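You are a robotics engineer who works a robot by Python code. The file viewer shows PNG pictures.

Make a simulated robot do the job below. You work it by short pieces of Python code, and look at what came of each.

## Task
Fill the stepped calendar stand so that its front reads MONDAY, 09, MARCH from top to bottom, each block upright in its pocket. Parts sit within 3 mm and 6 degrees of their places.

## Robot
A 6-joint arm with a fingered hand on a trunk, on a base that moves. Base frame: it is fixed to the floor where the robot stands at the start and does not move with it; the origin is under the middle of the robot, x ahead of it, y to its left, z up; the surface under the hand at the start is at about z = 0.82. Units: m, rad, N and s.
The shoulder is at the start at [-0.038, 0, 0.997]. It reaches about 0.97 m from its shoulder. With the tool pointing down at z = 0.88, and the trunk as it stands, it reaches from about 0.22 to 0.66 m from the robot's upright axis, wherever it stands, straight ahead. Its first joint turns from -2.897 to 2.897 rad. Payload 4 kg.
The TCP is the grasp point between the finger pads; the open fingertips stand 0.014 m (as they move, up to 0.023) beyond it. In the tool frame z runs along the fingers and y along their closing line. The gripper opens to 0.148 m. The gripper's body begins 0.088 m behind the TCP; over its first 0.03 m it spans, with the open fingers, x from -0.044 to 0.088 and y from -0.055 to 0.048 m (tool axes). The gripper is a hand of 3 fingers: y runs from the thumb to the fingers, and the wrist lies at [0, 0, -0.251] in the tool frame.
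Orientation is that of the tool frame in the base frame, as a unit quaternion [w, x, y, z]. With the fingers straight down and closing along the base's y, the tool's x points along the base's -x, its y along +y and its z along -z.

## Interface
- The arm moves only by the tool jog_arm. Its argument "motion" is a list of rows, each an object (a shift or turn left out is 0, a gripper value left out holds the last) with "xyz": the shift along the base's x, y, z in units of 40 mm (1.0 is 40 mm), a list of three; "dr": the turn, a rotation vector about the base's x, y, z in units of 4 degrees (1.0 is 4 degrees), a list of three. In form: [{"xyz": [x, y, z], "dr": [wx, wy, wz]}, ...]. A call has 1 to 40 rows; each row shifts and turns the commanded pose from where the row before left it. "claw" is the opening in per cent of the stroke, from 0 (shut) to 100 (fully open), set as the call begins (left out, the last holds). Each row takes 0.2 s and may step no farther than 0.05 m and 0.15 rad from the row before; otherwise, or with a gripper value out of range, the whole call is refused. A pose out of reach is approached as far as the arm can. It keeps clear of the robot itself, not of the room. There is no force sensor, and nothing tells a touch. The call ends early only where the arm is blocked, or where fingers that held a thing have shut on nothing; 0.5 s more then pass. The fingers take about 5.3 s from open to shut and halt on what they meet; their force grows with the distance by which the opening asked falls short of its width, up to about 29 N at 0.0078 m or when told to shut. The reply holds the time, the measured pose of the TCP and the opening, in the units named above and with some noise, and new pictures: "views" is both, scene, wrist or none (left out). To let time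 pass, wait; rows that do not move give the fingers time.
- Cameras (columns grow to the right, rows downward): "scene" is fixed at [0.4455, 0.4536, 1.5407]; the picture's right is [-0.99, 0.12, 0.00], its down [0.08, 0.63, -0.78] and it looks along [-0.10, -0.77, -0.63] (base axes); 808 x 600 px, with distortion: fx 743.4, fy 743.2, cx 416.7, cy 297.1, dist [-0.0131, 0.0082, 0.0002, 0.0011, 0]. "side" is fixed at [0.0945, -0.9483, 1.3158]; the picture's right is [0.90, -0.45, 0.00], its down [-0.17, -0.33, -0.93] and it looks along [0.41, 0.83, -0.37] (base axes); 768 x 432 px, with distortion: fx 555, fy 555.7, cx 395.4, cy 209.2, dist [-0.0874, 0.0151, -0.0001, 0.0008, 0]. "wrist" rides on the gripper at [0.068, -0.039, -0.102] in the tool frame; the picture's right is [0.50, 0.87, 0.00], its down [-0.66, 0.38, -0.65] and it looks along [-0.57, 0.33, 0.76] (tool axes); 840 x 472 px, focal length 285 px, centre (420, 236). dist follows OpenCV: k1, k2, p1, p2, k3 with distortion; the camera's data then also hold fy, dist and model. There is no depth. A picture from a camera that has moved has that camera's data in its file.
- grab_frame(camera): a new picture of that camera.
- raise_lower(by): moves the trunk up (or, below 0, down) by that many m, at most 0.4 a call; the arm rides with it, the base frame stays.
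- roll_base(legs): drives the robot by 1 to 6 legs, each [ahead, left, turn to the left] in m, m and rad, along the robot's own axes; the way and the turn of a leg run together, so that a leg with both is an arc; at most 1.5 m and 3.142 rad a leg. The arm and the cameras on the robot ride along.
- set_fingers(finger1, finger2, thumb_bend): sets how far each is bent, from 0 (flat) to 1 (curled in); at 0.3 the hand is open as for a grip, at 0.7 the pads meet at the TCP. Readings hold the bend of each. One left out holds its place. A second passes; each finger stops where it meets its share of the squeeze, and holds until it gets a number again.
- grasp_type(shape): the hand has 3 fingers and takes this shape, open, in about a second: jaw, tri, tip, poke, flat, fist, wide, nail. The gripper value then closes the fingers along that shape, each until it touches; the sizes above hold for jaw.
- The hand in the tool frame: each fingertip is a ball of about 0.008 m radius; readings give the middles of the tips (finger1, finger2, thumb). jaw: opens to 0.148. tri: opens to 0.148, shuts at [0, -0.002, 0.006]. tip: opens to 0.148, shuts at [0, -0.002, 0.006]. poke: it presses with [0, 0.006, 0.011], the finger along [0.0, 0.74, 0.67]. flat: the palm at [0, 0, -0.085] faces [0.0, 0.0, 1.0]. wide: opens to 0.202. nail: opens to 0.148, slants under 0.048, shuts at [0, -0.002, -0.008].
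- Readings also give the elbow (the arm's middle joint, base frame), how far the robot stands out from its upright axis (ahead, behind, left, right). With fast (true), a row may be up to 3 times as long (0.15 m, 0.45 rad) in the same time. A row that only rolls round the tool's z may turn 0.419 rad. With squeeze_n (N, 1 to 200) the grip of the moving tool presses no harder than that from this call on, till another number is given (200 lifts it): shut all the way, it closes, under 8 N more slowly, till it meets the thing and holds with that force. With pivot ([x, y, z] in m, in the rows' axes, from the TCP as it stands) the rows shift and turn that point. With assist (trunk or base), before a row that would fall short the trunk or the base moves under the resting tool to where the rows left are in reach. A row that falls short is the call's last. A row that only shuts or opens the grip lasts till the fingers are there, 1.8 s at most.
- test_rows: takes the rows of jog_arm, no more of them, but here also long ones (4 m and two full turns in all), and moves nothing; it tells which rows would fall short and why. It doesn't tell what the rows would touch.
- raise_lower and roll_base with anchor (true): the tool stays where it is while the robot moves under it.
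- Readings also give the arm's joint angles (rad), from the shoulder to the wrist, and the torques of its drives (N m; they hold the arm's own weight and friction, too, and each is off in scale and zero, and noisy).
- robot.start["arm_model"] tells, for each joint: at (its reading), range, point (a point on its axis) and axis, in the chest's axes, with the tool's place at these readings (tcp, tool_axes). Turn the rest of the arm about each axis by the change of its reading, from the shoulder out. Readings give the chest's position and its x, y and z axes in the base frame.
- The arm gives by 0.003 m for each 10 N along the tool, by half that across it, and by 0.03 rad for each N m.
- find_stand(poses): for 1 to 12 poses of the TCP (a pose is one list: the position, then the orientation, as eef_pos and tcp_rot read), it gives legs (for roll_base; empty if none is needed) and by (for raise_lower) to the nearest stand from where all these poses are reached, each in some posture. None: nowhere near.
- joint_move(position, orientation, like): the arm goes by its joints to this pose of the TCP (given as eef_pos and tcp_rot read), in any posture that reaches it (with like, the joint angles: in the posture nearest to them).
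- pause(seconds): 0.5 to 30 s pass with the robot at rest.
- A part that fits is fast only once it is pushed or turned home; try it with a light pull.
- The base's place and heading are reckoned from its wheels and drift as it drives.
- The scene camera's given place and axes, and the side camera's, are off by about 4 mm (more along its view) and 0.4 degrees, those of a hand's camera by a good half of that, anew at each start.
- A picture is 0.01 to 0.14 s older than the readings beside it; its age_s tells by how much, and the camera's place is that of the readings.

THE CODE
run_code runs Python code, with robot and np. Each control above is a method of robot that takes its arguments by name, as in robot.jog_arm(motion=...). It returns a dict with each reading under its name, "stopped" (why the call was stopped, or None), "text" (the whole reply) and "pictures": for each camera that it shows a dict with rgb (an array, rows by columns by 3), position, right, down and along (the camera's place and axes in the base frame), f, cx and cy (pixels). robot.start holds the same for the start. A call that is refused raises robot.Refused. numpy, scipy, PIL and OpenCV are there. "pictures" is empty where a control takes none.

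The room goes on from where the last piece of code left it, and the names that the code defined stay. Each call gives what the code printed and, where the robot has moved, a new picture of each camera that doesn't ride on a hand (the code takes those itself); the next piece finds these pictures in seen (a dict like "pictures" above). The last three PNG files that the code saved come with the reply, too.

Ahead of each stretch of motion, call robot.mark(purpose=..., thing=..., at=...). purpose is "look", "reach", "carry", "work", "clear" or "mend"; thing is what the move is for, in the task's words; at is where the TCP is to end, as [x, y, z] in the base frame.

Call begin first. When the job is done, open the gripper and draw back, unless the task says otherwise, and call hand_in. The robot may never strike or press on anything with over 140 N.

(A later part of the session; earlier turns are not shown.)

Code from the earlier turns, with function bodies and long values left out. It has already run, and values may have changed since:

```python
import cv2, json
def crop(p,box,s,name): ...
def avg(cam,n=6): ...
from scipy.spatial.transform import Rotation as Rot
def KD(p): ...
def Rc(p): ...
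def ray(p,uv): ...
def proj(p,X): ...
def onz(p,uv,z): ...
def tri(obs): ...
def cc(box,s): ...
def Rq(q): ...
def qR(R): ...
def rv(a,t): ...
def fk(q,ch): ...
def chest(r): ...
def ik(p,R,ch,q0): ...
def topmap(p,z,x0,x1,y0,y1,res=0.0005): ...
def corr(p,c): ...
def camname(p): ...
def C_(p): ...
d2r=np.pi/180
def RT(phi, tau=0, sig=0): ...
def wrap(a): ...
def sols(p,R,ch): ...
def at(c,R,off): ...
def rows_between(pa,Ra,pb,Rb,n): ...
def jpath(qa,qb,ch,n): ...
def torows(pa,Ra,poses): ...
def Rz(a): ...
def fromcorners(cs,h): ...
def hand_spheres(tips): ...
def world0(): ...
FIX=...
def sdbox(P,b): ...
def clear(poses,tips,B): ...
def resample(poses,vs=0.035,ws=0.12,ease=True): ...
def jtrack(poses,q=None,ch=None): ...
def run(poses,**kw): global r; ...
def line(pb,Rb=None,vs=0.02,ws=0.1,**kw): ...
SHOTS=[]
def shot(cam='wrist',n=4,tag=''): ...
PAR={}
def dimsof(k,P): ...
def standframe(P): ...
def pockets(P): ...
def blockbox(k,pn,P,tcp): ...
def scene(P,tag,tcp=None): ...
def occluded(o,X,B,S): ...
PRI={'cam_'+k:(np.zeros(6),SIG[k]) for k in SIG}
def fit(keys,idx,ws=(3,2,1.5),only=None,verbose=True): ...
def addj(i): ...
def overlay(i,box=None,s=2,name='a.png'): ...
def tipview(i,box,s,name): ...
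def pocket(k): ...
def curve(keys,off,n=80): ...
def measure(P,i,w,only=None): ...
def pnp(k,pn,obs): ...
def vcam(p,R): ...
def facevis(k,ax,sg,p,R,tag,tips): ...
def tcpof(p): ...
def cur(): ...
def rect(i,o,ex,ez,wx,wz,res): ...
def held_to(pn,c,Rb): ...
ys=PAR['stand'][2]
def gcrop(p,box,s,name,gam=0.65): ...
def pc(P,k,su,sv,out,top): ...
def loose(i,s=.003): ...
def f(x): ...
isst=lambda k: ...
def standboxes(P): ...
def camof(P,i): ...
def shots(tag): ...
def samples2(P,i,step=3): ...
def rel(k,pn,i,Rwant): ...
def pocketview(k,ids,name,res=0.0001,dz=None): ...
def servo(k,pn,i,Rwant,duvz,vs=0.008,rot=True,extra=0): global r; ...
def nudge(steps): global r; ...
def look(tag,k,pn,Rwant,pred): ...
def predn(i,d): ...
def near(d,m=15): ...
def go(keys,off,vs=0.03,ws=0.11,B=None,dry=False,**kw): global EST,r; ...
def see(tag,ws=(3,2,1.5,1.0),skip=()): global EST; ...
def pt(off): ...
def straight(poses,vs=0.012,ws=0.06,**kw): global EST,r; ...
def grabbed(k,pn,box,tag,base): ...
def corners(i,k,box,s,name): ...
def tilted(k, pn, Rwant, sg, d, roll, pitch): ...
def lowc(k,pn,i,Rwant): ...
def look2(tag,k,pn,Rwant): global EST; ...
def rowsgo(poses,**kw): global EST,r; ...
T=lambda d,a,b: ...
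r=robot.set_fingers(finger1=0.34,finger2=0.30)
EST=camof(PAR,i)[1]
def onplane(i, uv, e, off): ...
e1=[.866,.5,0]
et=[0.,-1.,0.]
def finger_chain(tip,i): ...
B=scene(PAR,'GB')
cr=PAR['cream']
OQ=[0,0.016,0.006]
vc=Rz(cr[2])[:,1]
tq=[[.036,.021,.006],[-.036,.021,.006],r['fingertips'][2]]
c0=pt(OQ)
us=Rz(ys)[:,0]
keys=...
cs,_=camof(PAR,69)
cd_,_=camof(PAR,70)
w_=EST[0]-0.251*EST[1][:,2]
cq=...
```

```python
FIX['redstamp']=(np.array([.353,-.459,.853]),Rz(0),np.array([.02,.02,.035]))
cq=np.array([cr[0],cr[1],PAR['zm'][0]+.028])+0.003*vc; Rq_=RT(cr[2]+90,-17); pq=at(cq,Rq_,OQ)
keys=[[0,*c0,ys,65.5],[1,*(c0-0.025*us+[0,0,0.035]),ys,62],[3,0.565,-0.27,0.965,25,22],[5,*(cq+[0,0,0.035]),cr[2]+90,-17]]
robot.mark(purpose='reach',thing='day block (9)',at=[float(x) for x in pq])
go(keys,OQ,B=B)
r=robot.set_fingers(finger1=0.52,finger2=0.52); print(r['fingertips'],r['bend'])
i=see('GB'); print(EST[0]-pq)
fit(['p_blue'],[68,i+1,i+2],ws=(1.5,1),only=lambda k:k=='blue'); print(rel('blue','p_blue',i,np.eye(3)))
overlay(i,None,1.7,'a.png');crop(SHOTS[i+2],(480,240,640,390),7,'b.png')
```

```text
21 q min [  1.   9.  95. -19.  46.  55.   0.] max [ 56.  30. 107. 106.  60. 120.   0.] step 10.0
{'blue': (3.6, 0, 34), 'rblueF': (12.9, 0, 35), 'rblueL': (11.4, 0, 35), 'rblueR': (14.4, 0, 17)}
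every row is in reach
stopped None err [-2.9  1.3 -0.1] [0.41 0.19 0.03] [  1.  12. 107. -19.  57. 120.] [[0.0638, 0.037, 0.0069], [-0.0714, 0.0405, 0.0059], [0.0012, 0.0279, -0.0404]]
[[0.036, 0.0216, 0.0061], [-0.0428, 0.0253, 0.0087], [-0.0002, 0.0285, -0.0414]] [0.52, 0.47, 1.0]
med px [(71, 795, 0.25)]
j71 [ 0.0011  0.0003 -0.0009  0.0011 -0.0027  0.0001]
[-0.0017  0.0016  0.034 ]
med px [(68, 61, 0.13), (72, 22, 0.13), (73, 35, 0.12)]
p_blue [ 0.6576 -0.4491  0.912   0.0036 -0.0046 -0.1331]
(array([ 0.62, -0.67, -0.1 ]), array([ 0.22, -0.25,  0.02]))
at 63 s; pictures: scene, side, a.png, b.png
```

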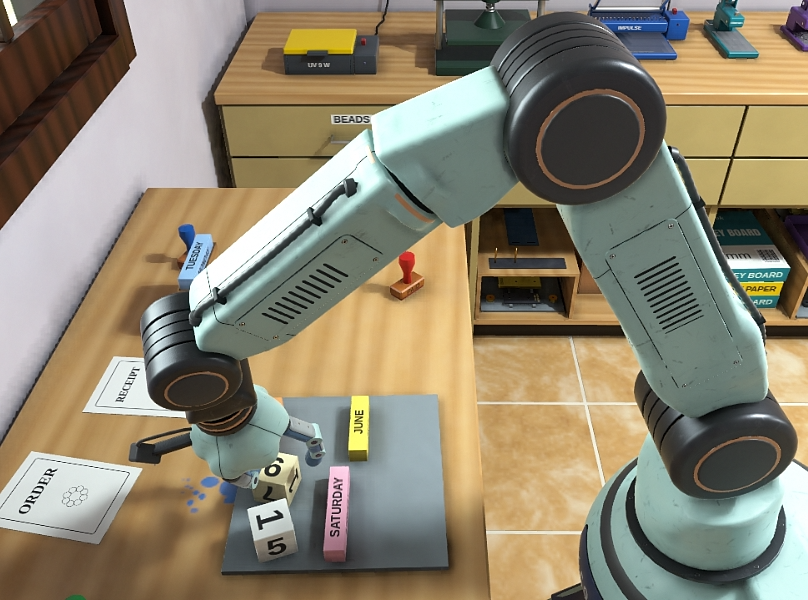

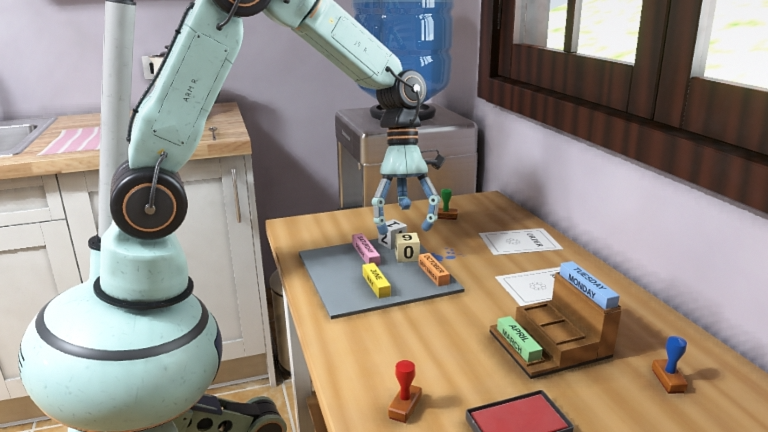

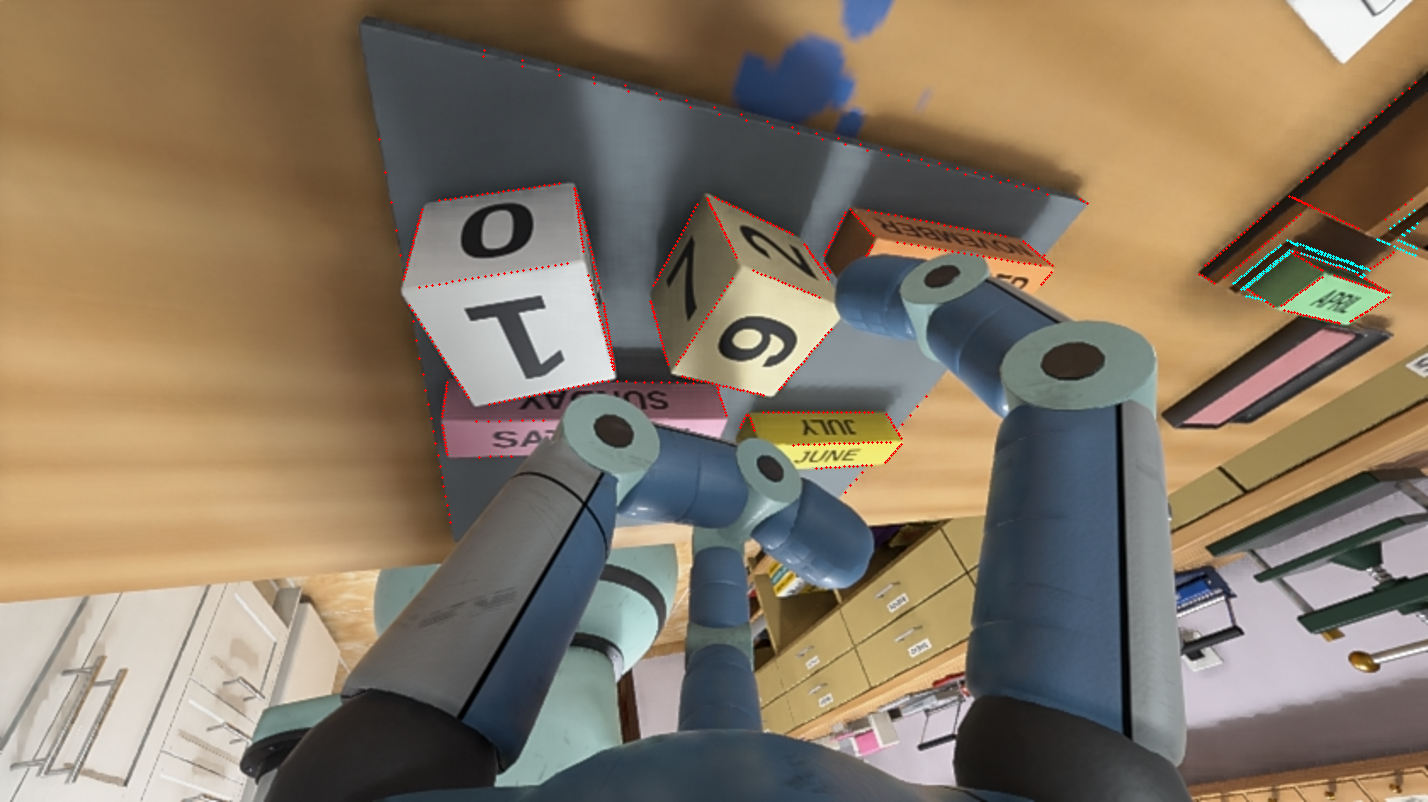

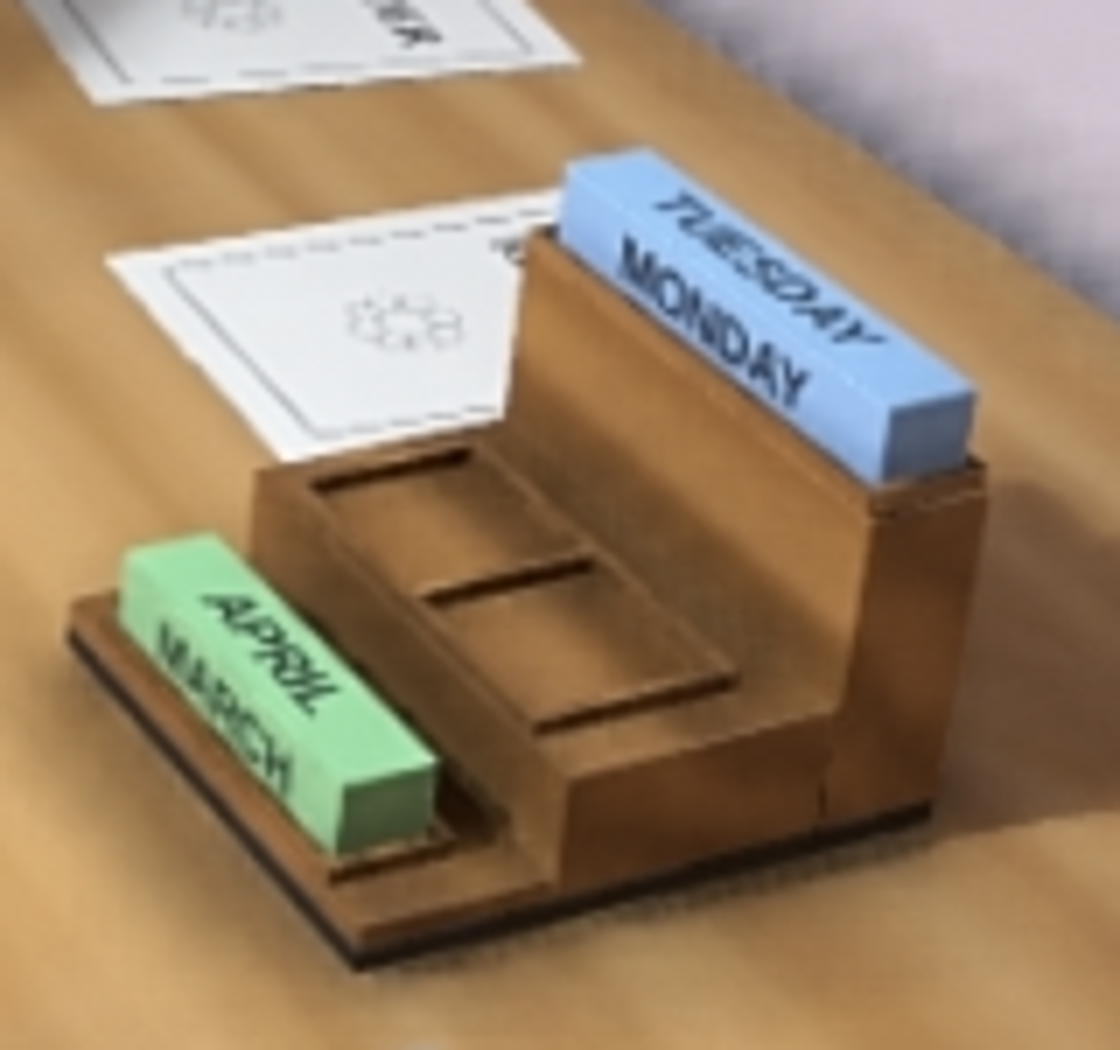

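```python
print('0.52',onplane(71,np.array((1072,361))/1.7,e1,.0105),onplane(71,np.array((941,277))/1.7,e1,.0095))
straight([(pq+[0,0,0.02],Rq_),(pq,Rq_)])
r=robot.set_fingers(finger1=0.61,finger2=0.61); print(r['fingertips'],r['bend'])
i=see('GB',skip=('cream',)); print(EST[0]-pq)
grabbed('cream','h_cream',B['cream'],'c','GB'); t=np.array(r['fingertips']); PAR['h_cream'][0]=(t[0,0]+t[1,0])/2+0.0007; PAR['h_cream'][1]-=0.001
for p in SHOTS[i:]: p['tag']='c'
PRI['h_cream']=(PAR['h_cream'].copy(),np.r_[[.003]*3,[.05]*3])
fit(['h_cream'],[i,i+1,i+2],ws=(3,2,1.5,1),only=lambda k:k=='cream')
overlay(i,None,1.7,'a.png');overlay(i+2,(340,170,470,300),7,'b.png')
```

```text
0.52 [ 62.4 -46.3] [ 56.  -12.9]
4 stopped None err [-1.3 -0.5 -0.3] [[0.0356, 0.0195, 0.0061], [-0.0357, 0.0215, 0.0057], [0.0006, 0.0296, -0.0381]] [-0.24, -15.74, -0.1, -5.89, -0.27, 0.09, 0.0]
[[0.0281, 0.0134, 0.0082], [-0.0252, 0.013, 0.0071], [0.0006, 0.0296, -0.0381]] [0.57, 0.59, 1.0]
med px [(74, 406, 0.21)]
j74 [ 0.0006  0.0008 -0.0013 -0.0002 -0.0021  0.0011]
[-0.0009 -0.0001  0.0004]
med px [(74, 79, 0.15), (75, 13, 0.19), (76, 35, 0.37)]
h_cream [ 0.0027  0.013   0.0128 -2.8476 -0.0117 -0.0163]
at 66 s; pictures: scene, side, a.png, b.png
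```

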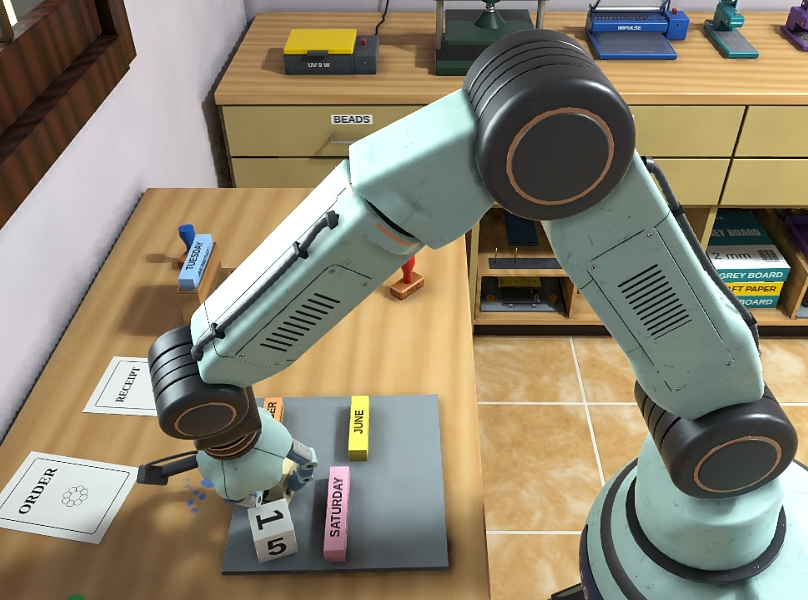

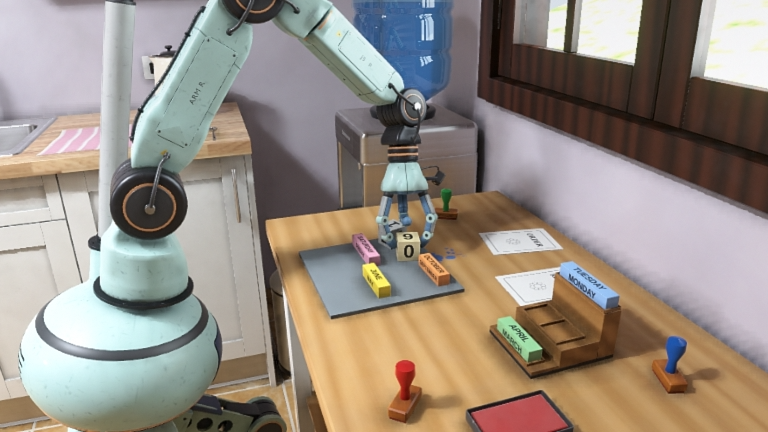

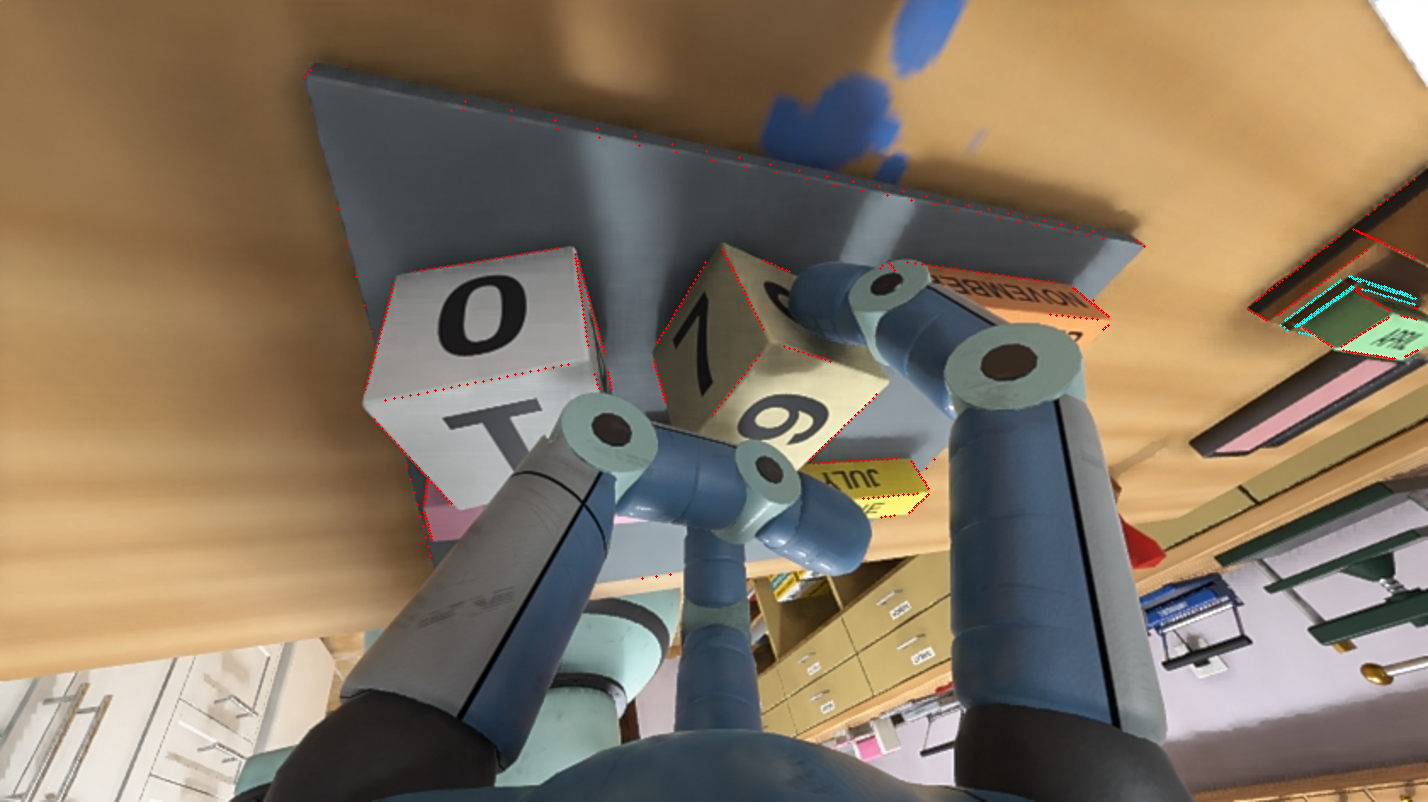

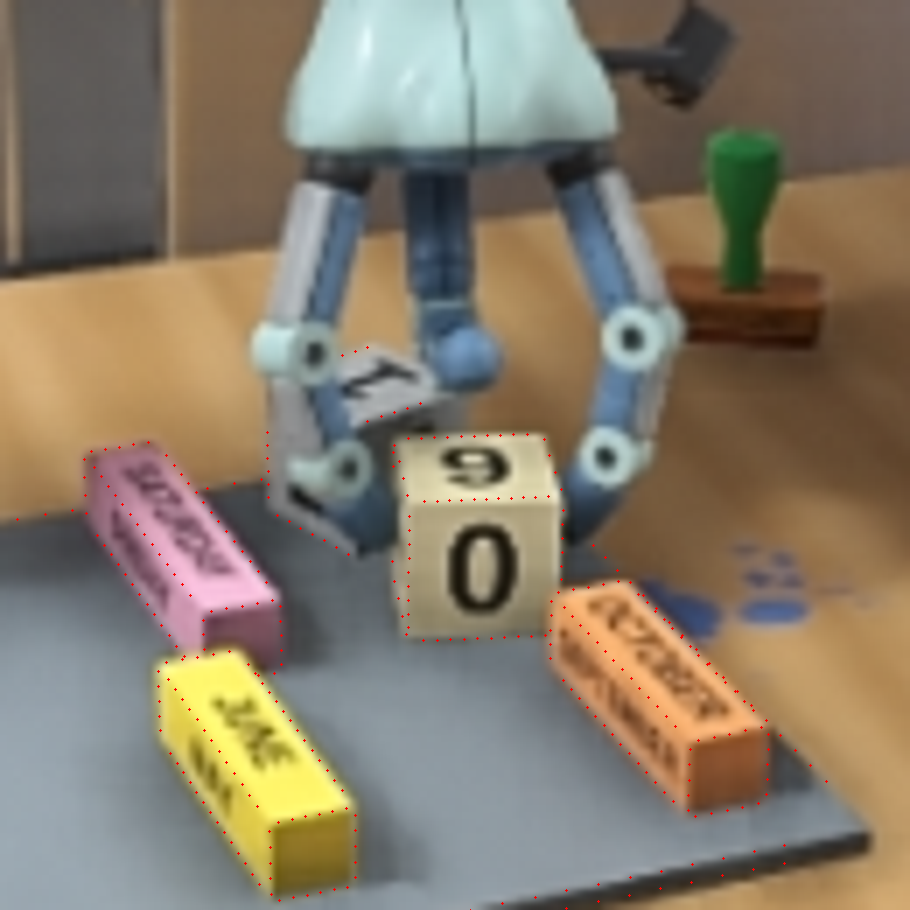

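```python
RWC=np.array([[0,-1,0],[0,0,1],[-1,0,0.]]).T; B2={k:v for k,v in B.items() if k!='cream'}
pf,Rf=held_to('h_cream',pocket('cream')+[0,0,.021],Rz(ys)@RWC); print(Rot.from_matrix(Rf@RT(ys,73).T).as_rotvec()/d2r)
OH=list(PAR['h_cream'][:3]); c0=pt(OH); c1=pocket('cream')+[0,0,.021]
keys=[[0,*c0,cr[2]+90,-17],[1,*(c0+[0,-0.004,0.05]),cr[2]+88,-15],[3,0.56,-0.32,0.93,28,25],[5,*(c1-0.002*us+[0,0,0.026]),ys,70]]
def heldclear(pp,k,pn,B):
    g=np.array([[a,b,c] for a in np.linspace(-1,1,5) for b in np.linspace(-1,1,5) for c in np.linspace(-1,1,5)]); out={}
    for n,b in {**B,**FIX}.items():
        d=[sdbox((lambda q:q[0]+(g*q[2])@q[1].T)(blockbox(k,pn,PAR,t)),b).min() for t in pp]
        if min(d)<0.02: out[n]=(round(min(d)*1000,1),int(np.argmin(d)))
    return out
pp=go(keys,OH,B=B2,ws=0.1,dry=True); hc=heldclear(pp,'cream','h_cream',B2); print(hc)
if min(v[0] for v in hc.values())>8:
    robot.mark(purpose='carry',thing='day block (9)',at=[float(x) for x in pf])
    go(keys,OH,ws=0.1)
    i=see('c',skip=('cream',))
    PRI['h_cream']=(PAR['h_cream'].copy(),np.r_[[.003]*3,[.05]*3])
    fit(['h_cream'],[i+1,i+2],ws=(2.5,1.5),only=lambda k:k=='cream')
    fit(['h_cream'],[i,i+1,i+2],ws=(2,1.5),only=lambda k:k=='cream')
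    fit(['h_cream','j%d'%i],[i,i+1,i+2],ws=(1.5,1.25,1)); EST=camof(PAR,i)[1]
    print(rel('cream','h_cream',i,RWC))
    overlay(i,None,1.8,'a.png');overlay(i+1,(170,210,310,340),8,'b.png');overlay(i+2,(490,240,640,380),8,'c.png')
```

```text
[-0.5715 -0.0836 -0.5721]
23 q min [  2.   9.  95. -20.  54.  39.   0.] max [ 61.  33. 109. 114.  60. 121.   0.] step 9.0
{}
every row is in reach
{'white': (np.float64(14.8), 0), 'orange': (np.float64(15.6), 0), 'mat': (np.float64(14.6), 0), 'rcreamR': (np.float64(20.0), 22)}
23 q min [  2.   9.  95. -20.  54.  39.   0.] max [ 61.  33. 109. 114.  60. 121.   0.] step 9.0
every row is in reach
stopped None err [ 0.4 -0.1  0.9] [-0.03 -0.05 -0.3 ] [ 60.  33. 106. 114.  59.  39.] [[0.0298, 0.012, 0.0078], [-0.0219, 0.0147, 0.0072], [0.0001, 0.0284, -0.0376]]
med px [(77, 225, 0.25)]
j77 [ 0.0016 -0.001  -0.0015  0.0026 -0.0028 -0.0041]
med px [(78, 46, 0.16), (79, 40, 0.14)]
h_cream [ 0.0049  0.0136  0.0135 -2.8592  0.0645 -0.0805]
med px [(77, 111, 0.11), (78, 47, 0.23), (79, 40, 0.12)]
h_cream [ 0.0048  0.0136  0.0134 -2.8612  0.0612 -0.0914]
med px [(77, 337, 0.21), (78, 657, 0.25), (79, 286, 0.13)]
h_cream [ 0.0048  0.0135  0.0134 -2.8614  0.0613 -0.0917]
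j77 [ 0.0016 -0.001  -0.0016  0.0028 -0.0032 -0.0043]
(array([ 0.54, -2.93, 24.64]), array([-1.58,  3.85,  3.41]))
at 71 s; pictures: scene, side, a.png, b.png, c.png
```

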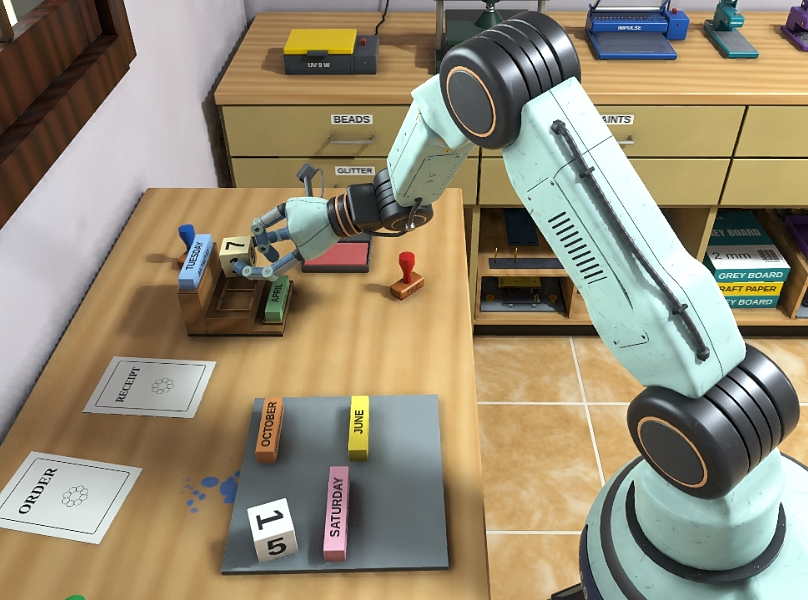

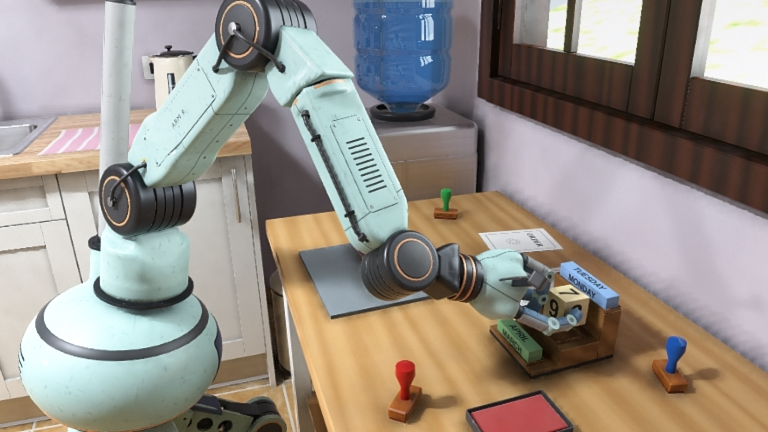

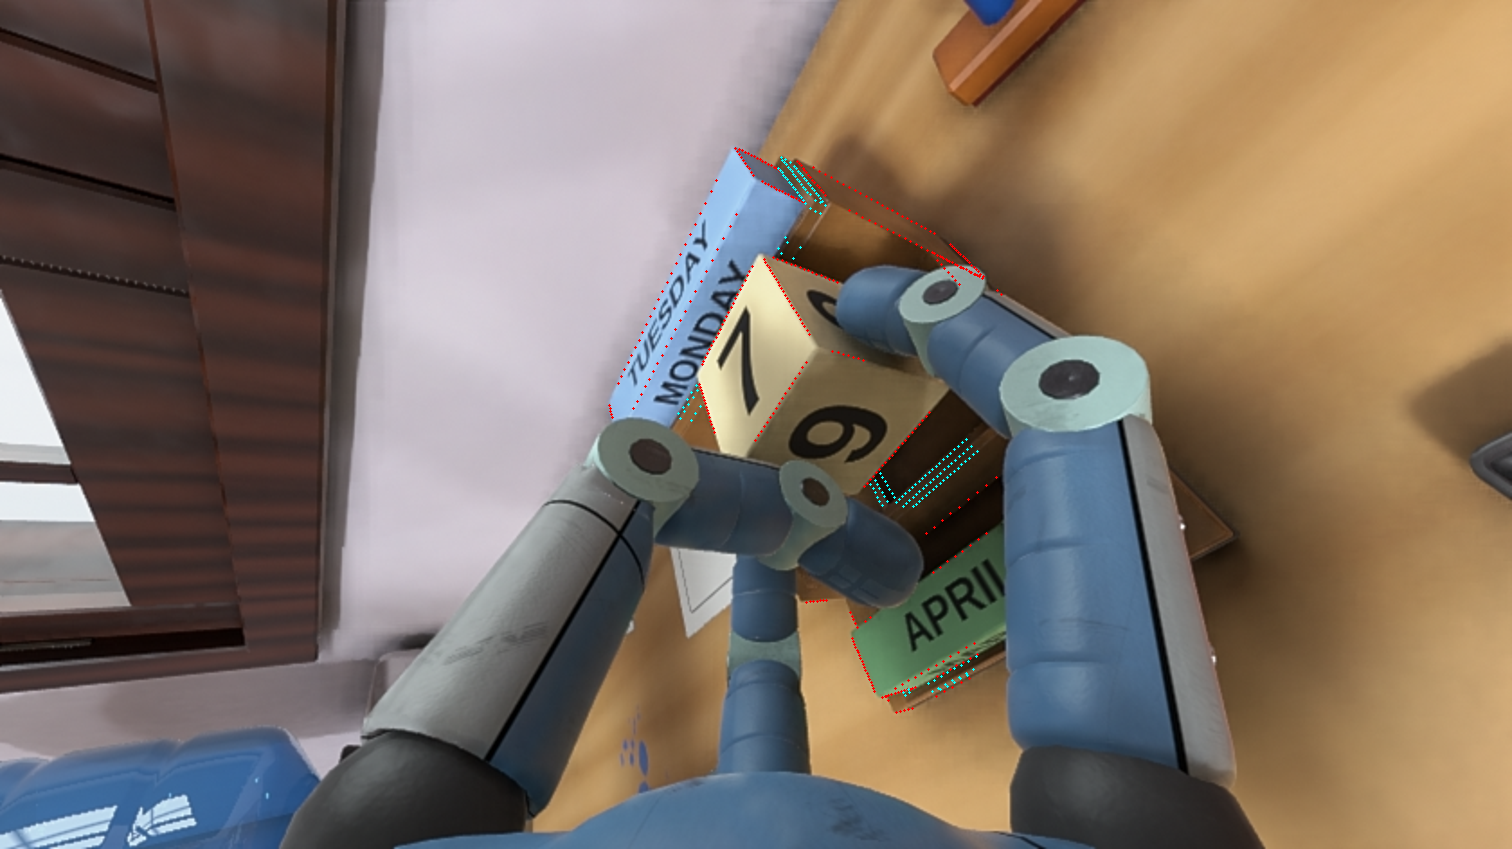

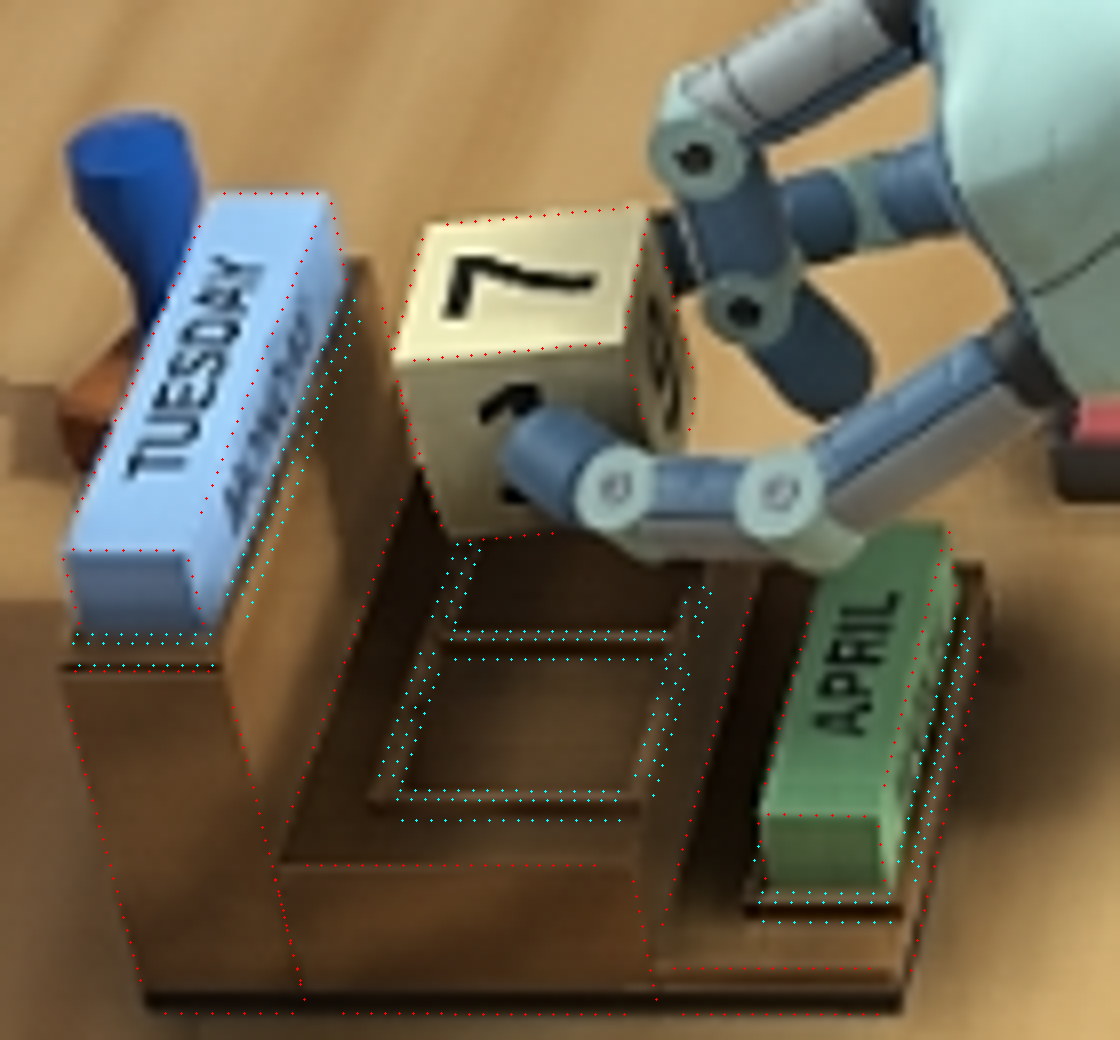

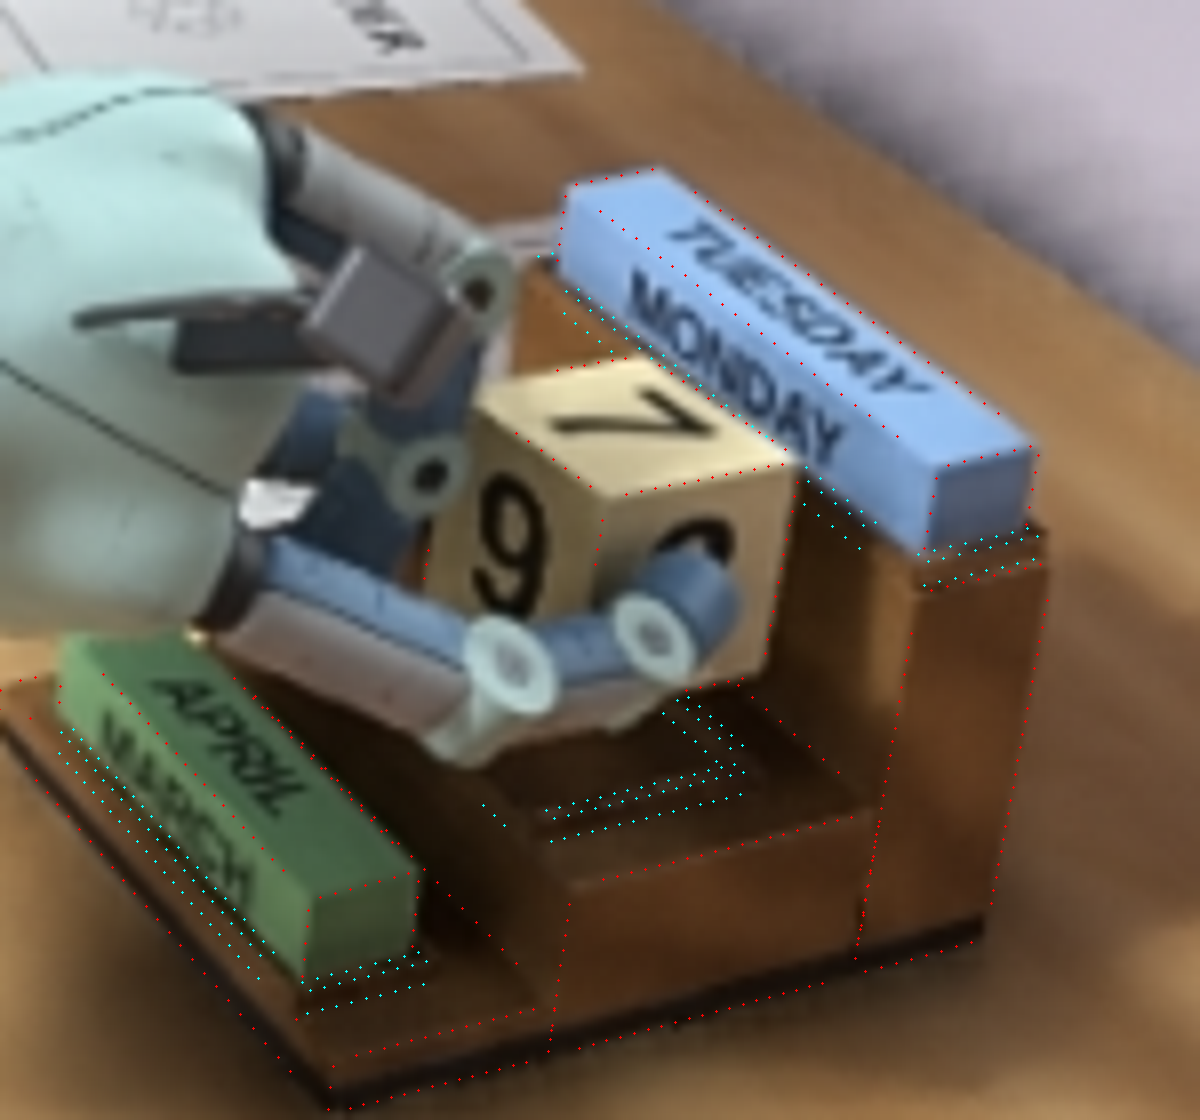

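```python
def shift(a,b,box):
    f=lambda p: cv2.cvtColor(p['rgb'],cv2.COLOR_RGB2GRAY)[box[1]:box[3],box[0]:box[2]].astype(np.float32)
    return np.round(cv2.findTransformECC(f(a),f(b),np.eye(2,3,dtype=np.float32),cv2.MOTION_TRANSLATION)[1][:,2],2)
for j in (21,57,69,72,75,78): print(j,[shift(SHOTS[0],SHOTS[j],b) for b in[(270,20,390,80),(0,450,125,550),(0,0,130,200)]])
for j in (22,70,79): print(j,[shift(SHOTS[1],SHOTS[j],b) for b in[(640,330,700,400),(480,0,760,140)]])
pocketview('cream',[0,17,20],'a.png',res=0.00012);pocketview('white',[0,17,59],'b.png',res=0.00012);pocketview('cream',[1,11,23],'c.png',res=0.00012)
```

```text
21 [array([-0.  ,  0.01], dtype=float32), array([-0.23,  0.23], dtype=float32), array([0.02, 0.01], dtype=float32)]
57 [array([-0.42, -0.06], dtype=float32), array([-0.24,  0.31], dtype=float32), array([-0.  ,  0.01], dtype=float32)]
69 [array([-0.17, -0.09], dtype=float32), array([-0.25,  0.34], dtype=float32), array([-0.  ,  0.01], dtype=float32)]
72 [array([-0.01,  0.01], dtype=float32), array([-0.27, -0.72], dtype=float32), array([-0.  ,  0.01], dtype=float32)]
75 [array([0.  , 0.01], dtype=float32), array([-0.6 , -0.33], dtype=float32), array([-0.  ,  0.01], dtype=float32)]
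78 [array([-0.  ,  0.02], dtype=float32), array([-0.22,  0.27], dtype=float32), array([-0.  ,  0.02], dtype=float32)]
22 [array([0.14, 0.21], dtype=float32), array([ 0.27, -1.14], dtype=float32)]
70 [array([0.09, 0.08], dtype=float32), array([ 0.05, -0.05], dtype=float32)]
79 [array([-0.17, -0.06], dtype=float32), array([ 0.05, -0.06], dtype=float32)]
at 71 s; pictures: a.png, b.png, c.png
```

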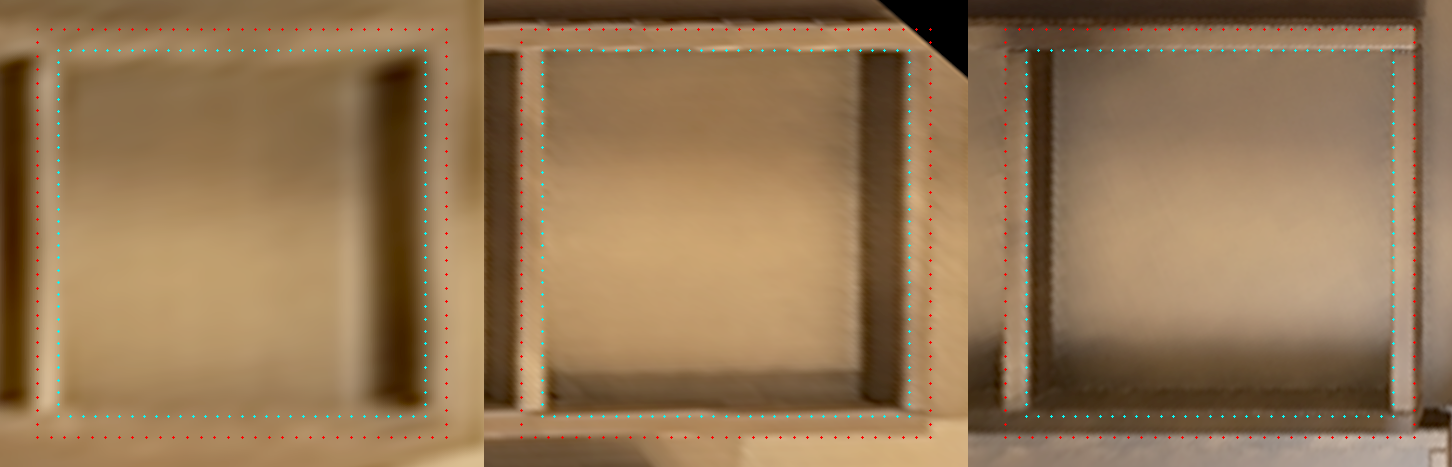

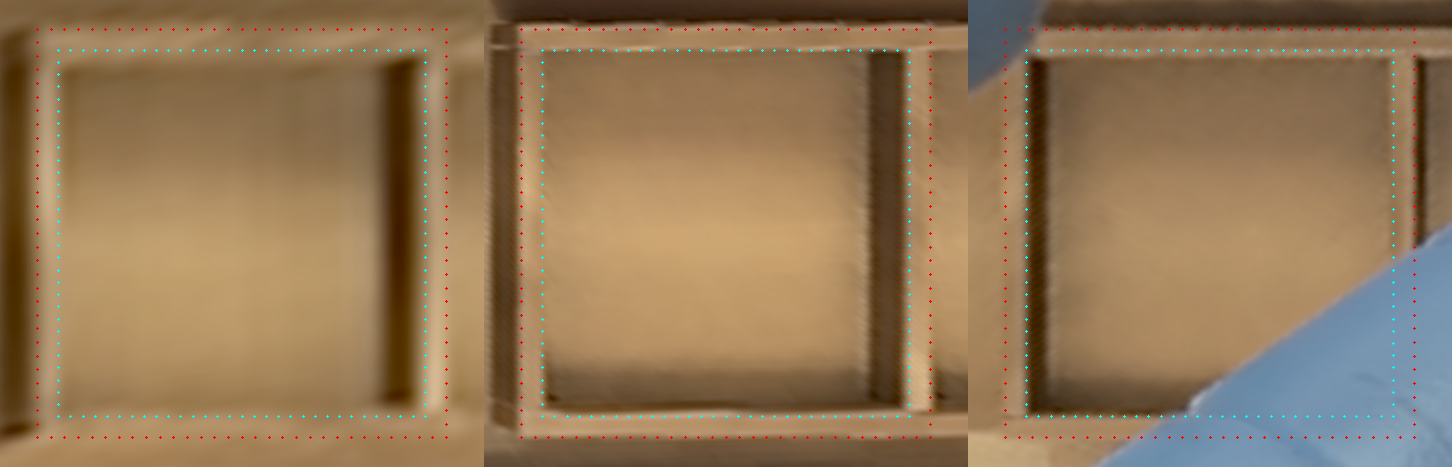

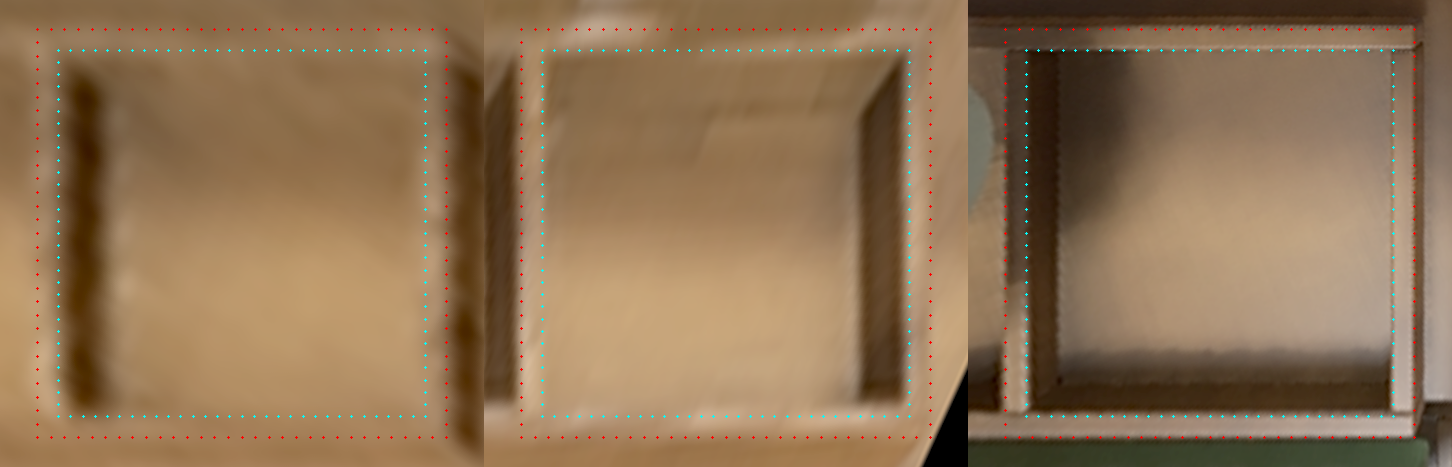

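```python
PAR['pk'][1]=0.0684
T=lambda d,a,b: tilted('cream','h_cream',RWC,(1,1),d,a,b)
print(near(clear([T([0,0,3],4.5,3.5),T([0,0,0],0,0)],r['fingertips'],B2),25))
straight([T([-1.2,-1.0,15],4.5,3.5),T([-1.2,-1.0,7.5],4.5,3.5)],vs=0.005,ws=0.04)
i=look2('c','cream','h_cream',RWC)
overlay(i,(300,50,720,420),3,'a.png');corners(i+1,'cream',(205,230,285,320),11,'b.png');corners(i+2,'cream',(525,275,615,365),11,'c.png')
```

```text
{'green': (14.9, 1, 26), 's2': (8.0, 1, 11), 'rwhiteF': (7.4, 1, 29), 'rwhiteB': (23.5, 1, 35), 'rwhiteL': (18.7, 1, 27), 'rwhiteR': (9.9, 1, 35), 'rcreamF': (7.1, 1, 13), 'rcreamB': (23.9, 1, 35), 'rcreamR': (5.6, 1, 11), 'redstamp': (15.6, 1, 69)}
5 stopped None err [-0.3 -0.4  0.7] [[0.0298, 0.012, 0.0078], [-0.0219, 0.0147, 0.0072], [0.0, 0.0298, -0.038]] [3.12, -18.37, -0.03, -6.35, 0.51, 0.92, -0.02]
med px [(80, 282, 0.36)]
j80 [ 0.0011 -0.     -0.0004  0.0019 -0.0021 -0.0031]
rigid (array([ 1.34,  0.17, 10.53]), array([-3.16,  4.74,  0.6 ]))
med px [(80, 367, 0.14), (81, 644, 0.25), (82, 278, 0.13)]
h_cream [ 0.0049  0.0135  0.0133 -2.8605  0.0629 -0.0928]
j80 [ 0.001  -0.     -0.0004  0.0015 -0.0026 -0.0037]
all (array([ 1.28,  0.11, 10.56]), array([-3.22,  4.7 ,  0.66]))
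(1, 1) [-0.8  -0.92  7.77]  (1, -1) [-0.22 -0.85 10.1 ]  (-1, 1) [-0.65 -1.3  11.22]  (-1, -1) [-0.07 -1.23 13.56]
at 73 s; pictures: scene, side, a.png, b.png, c.png
```

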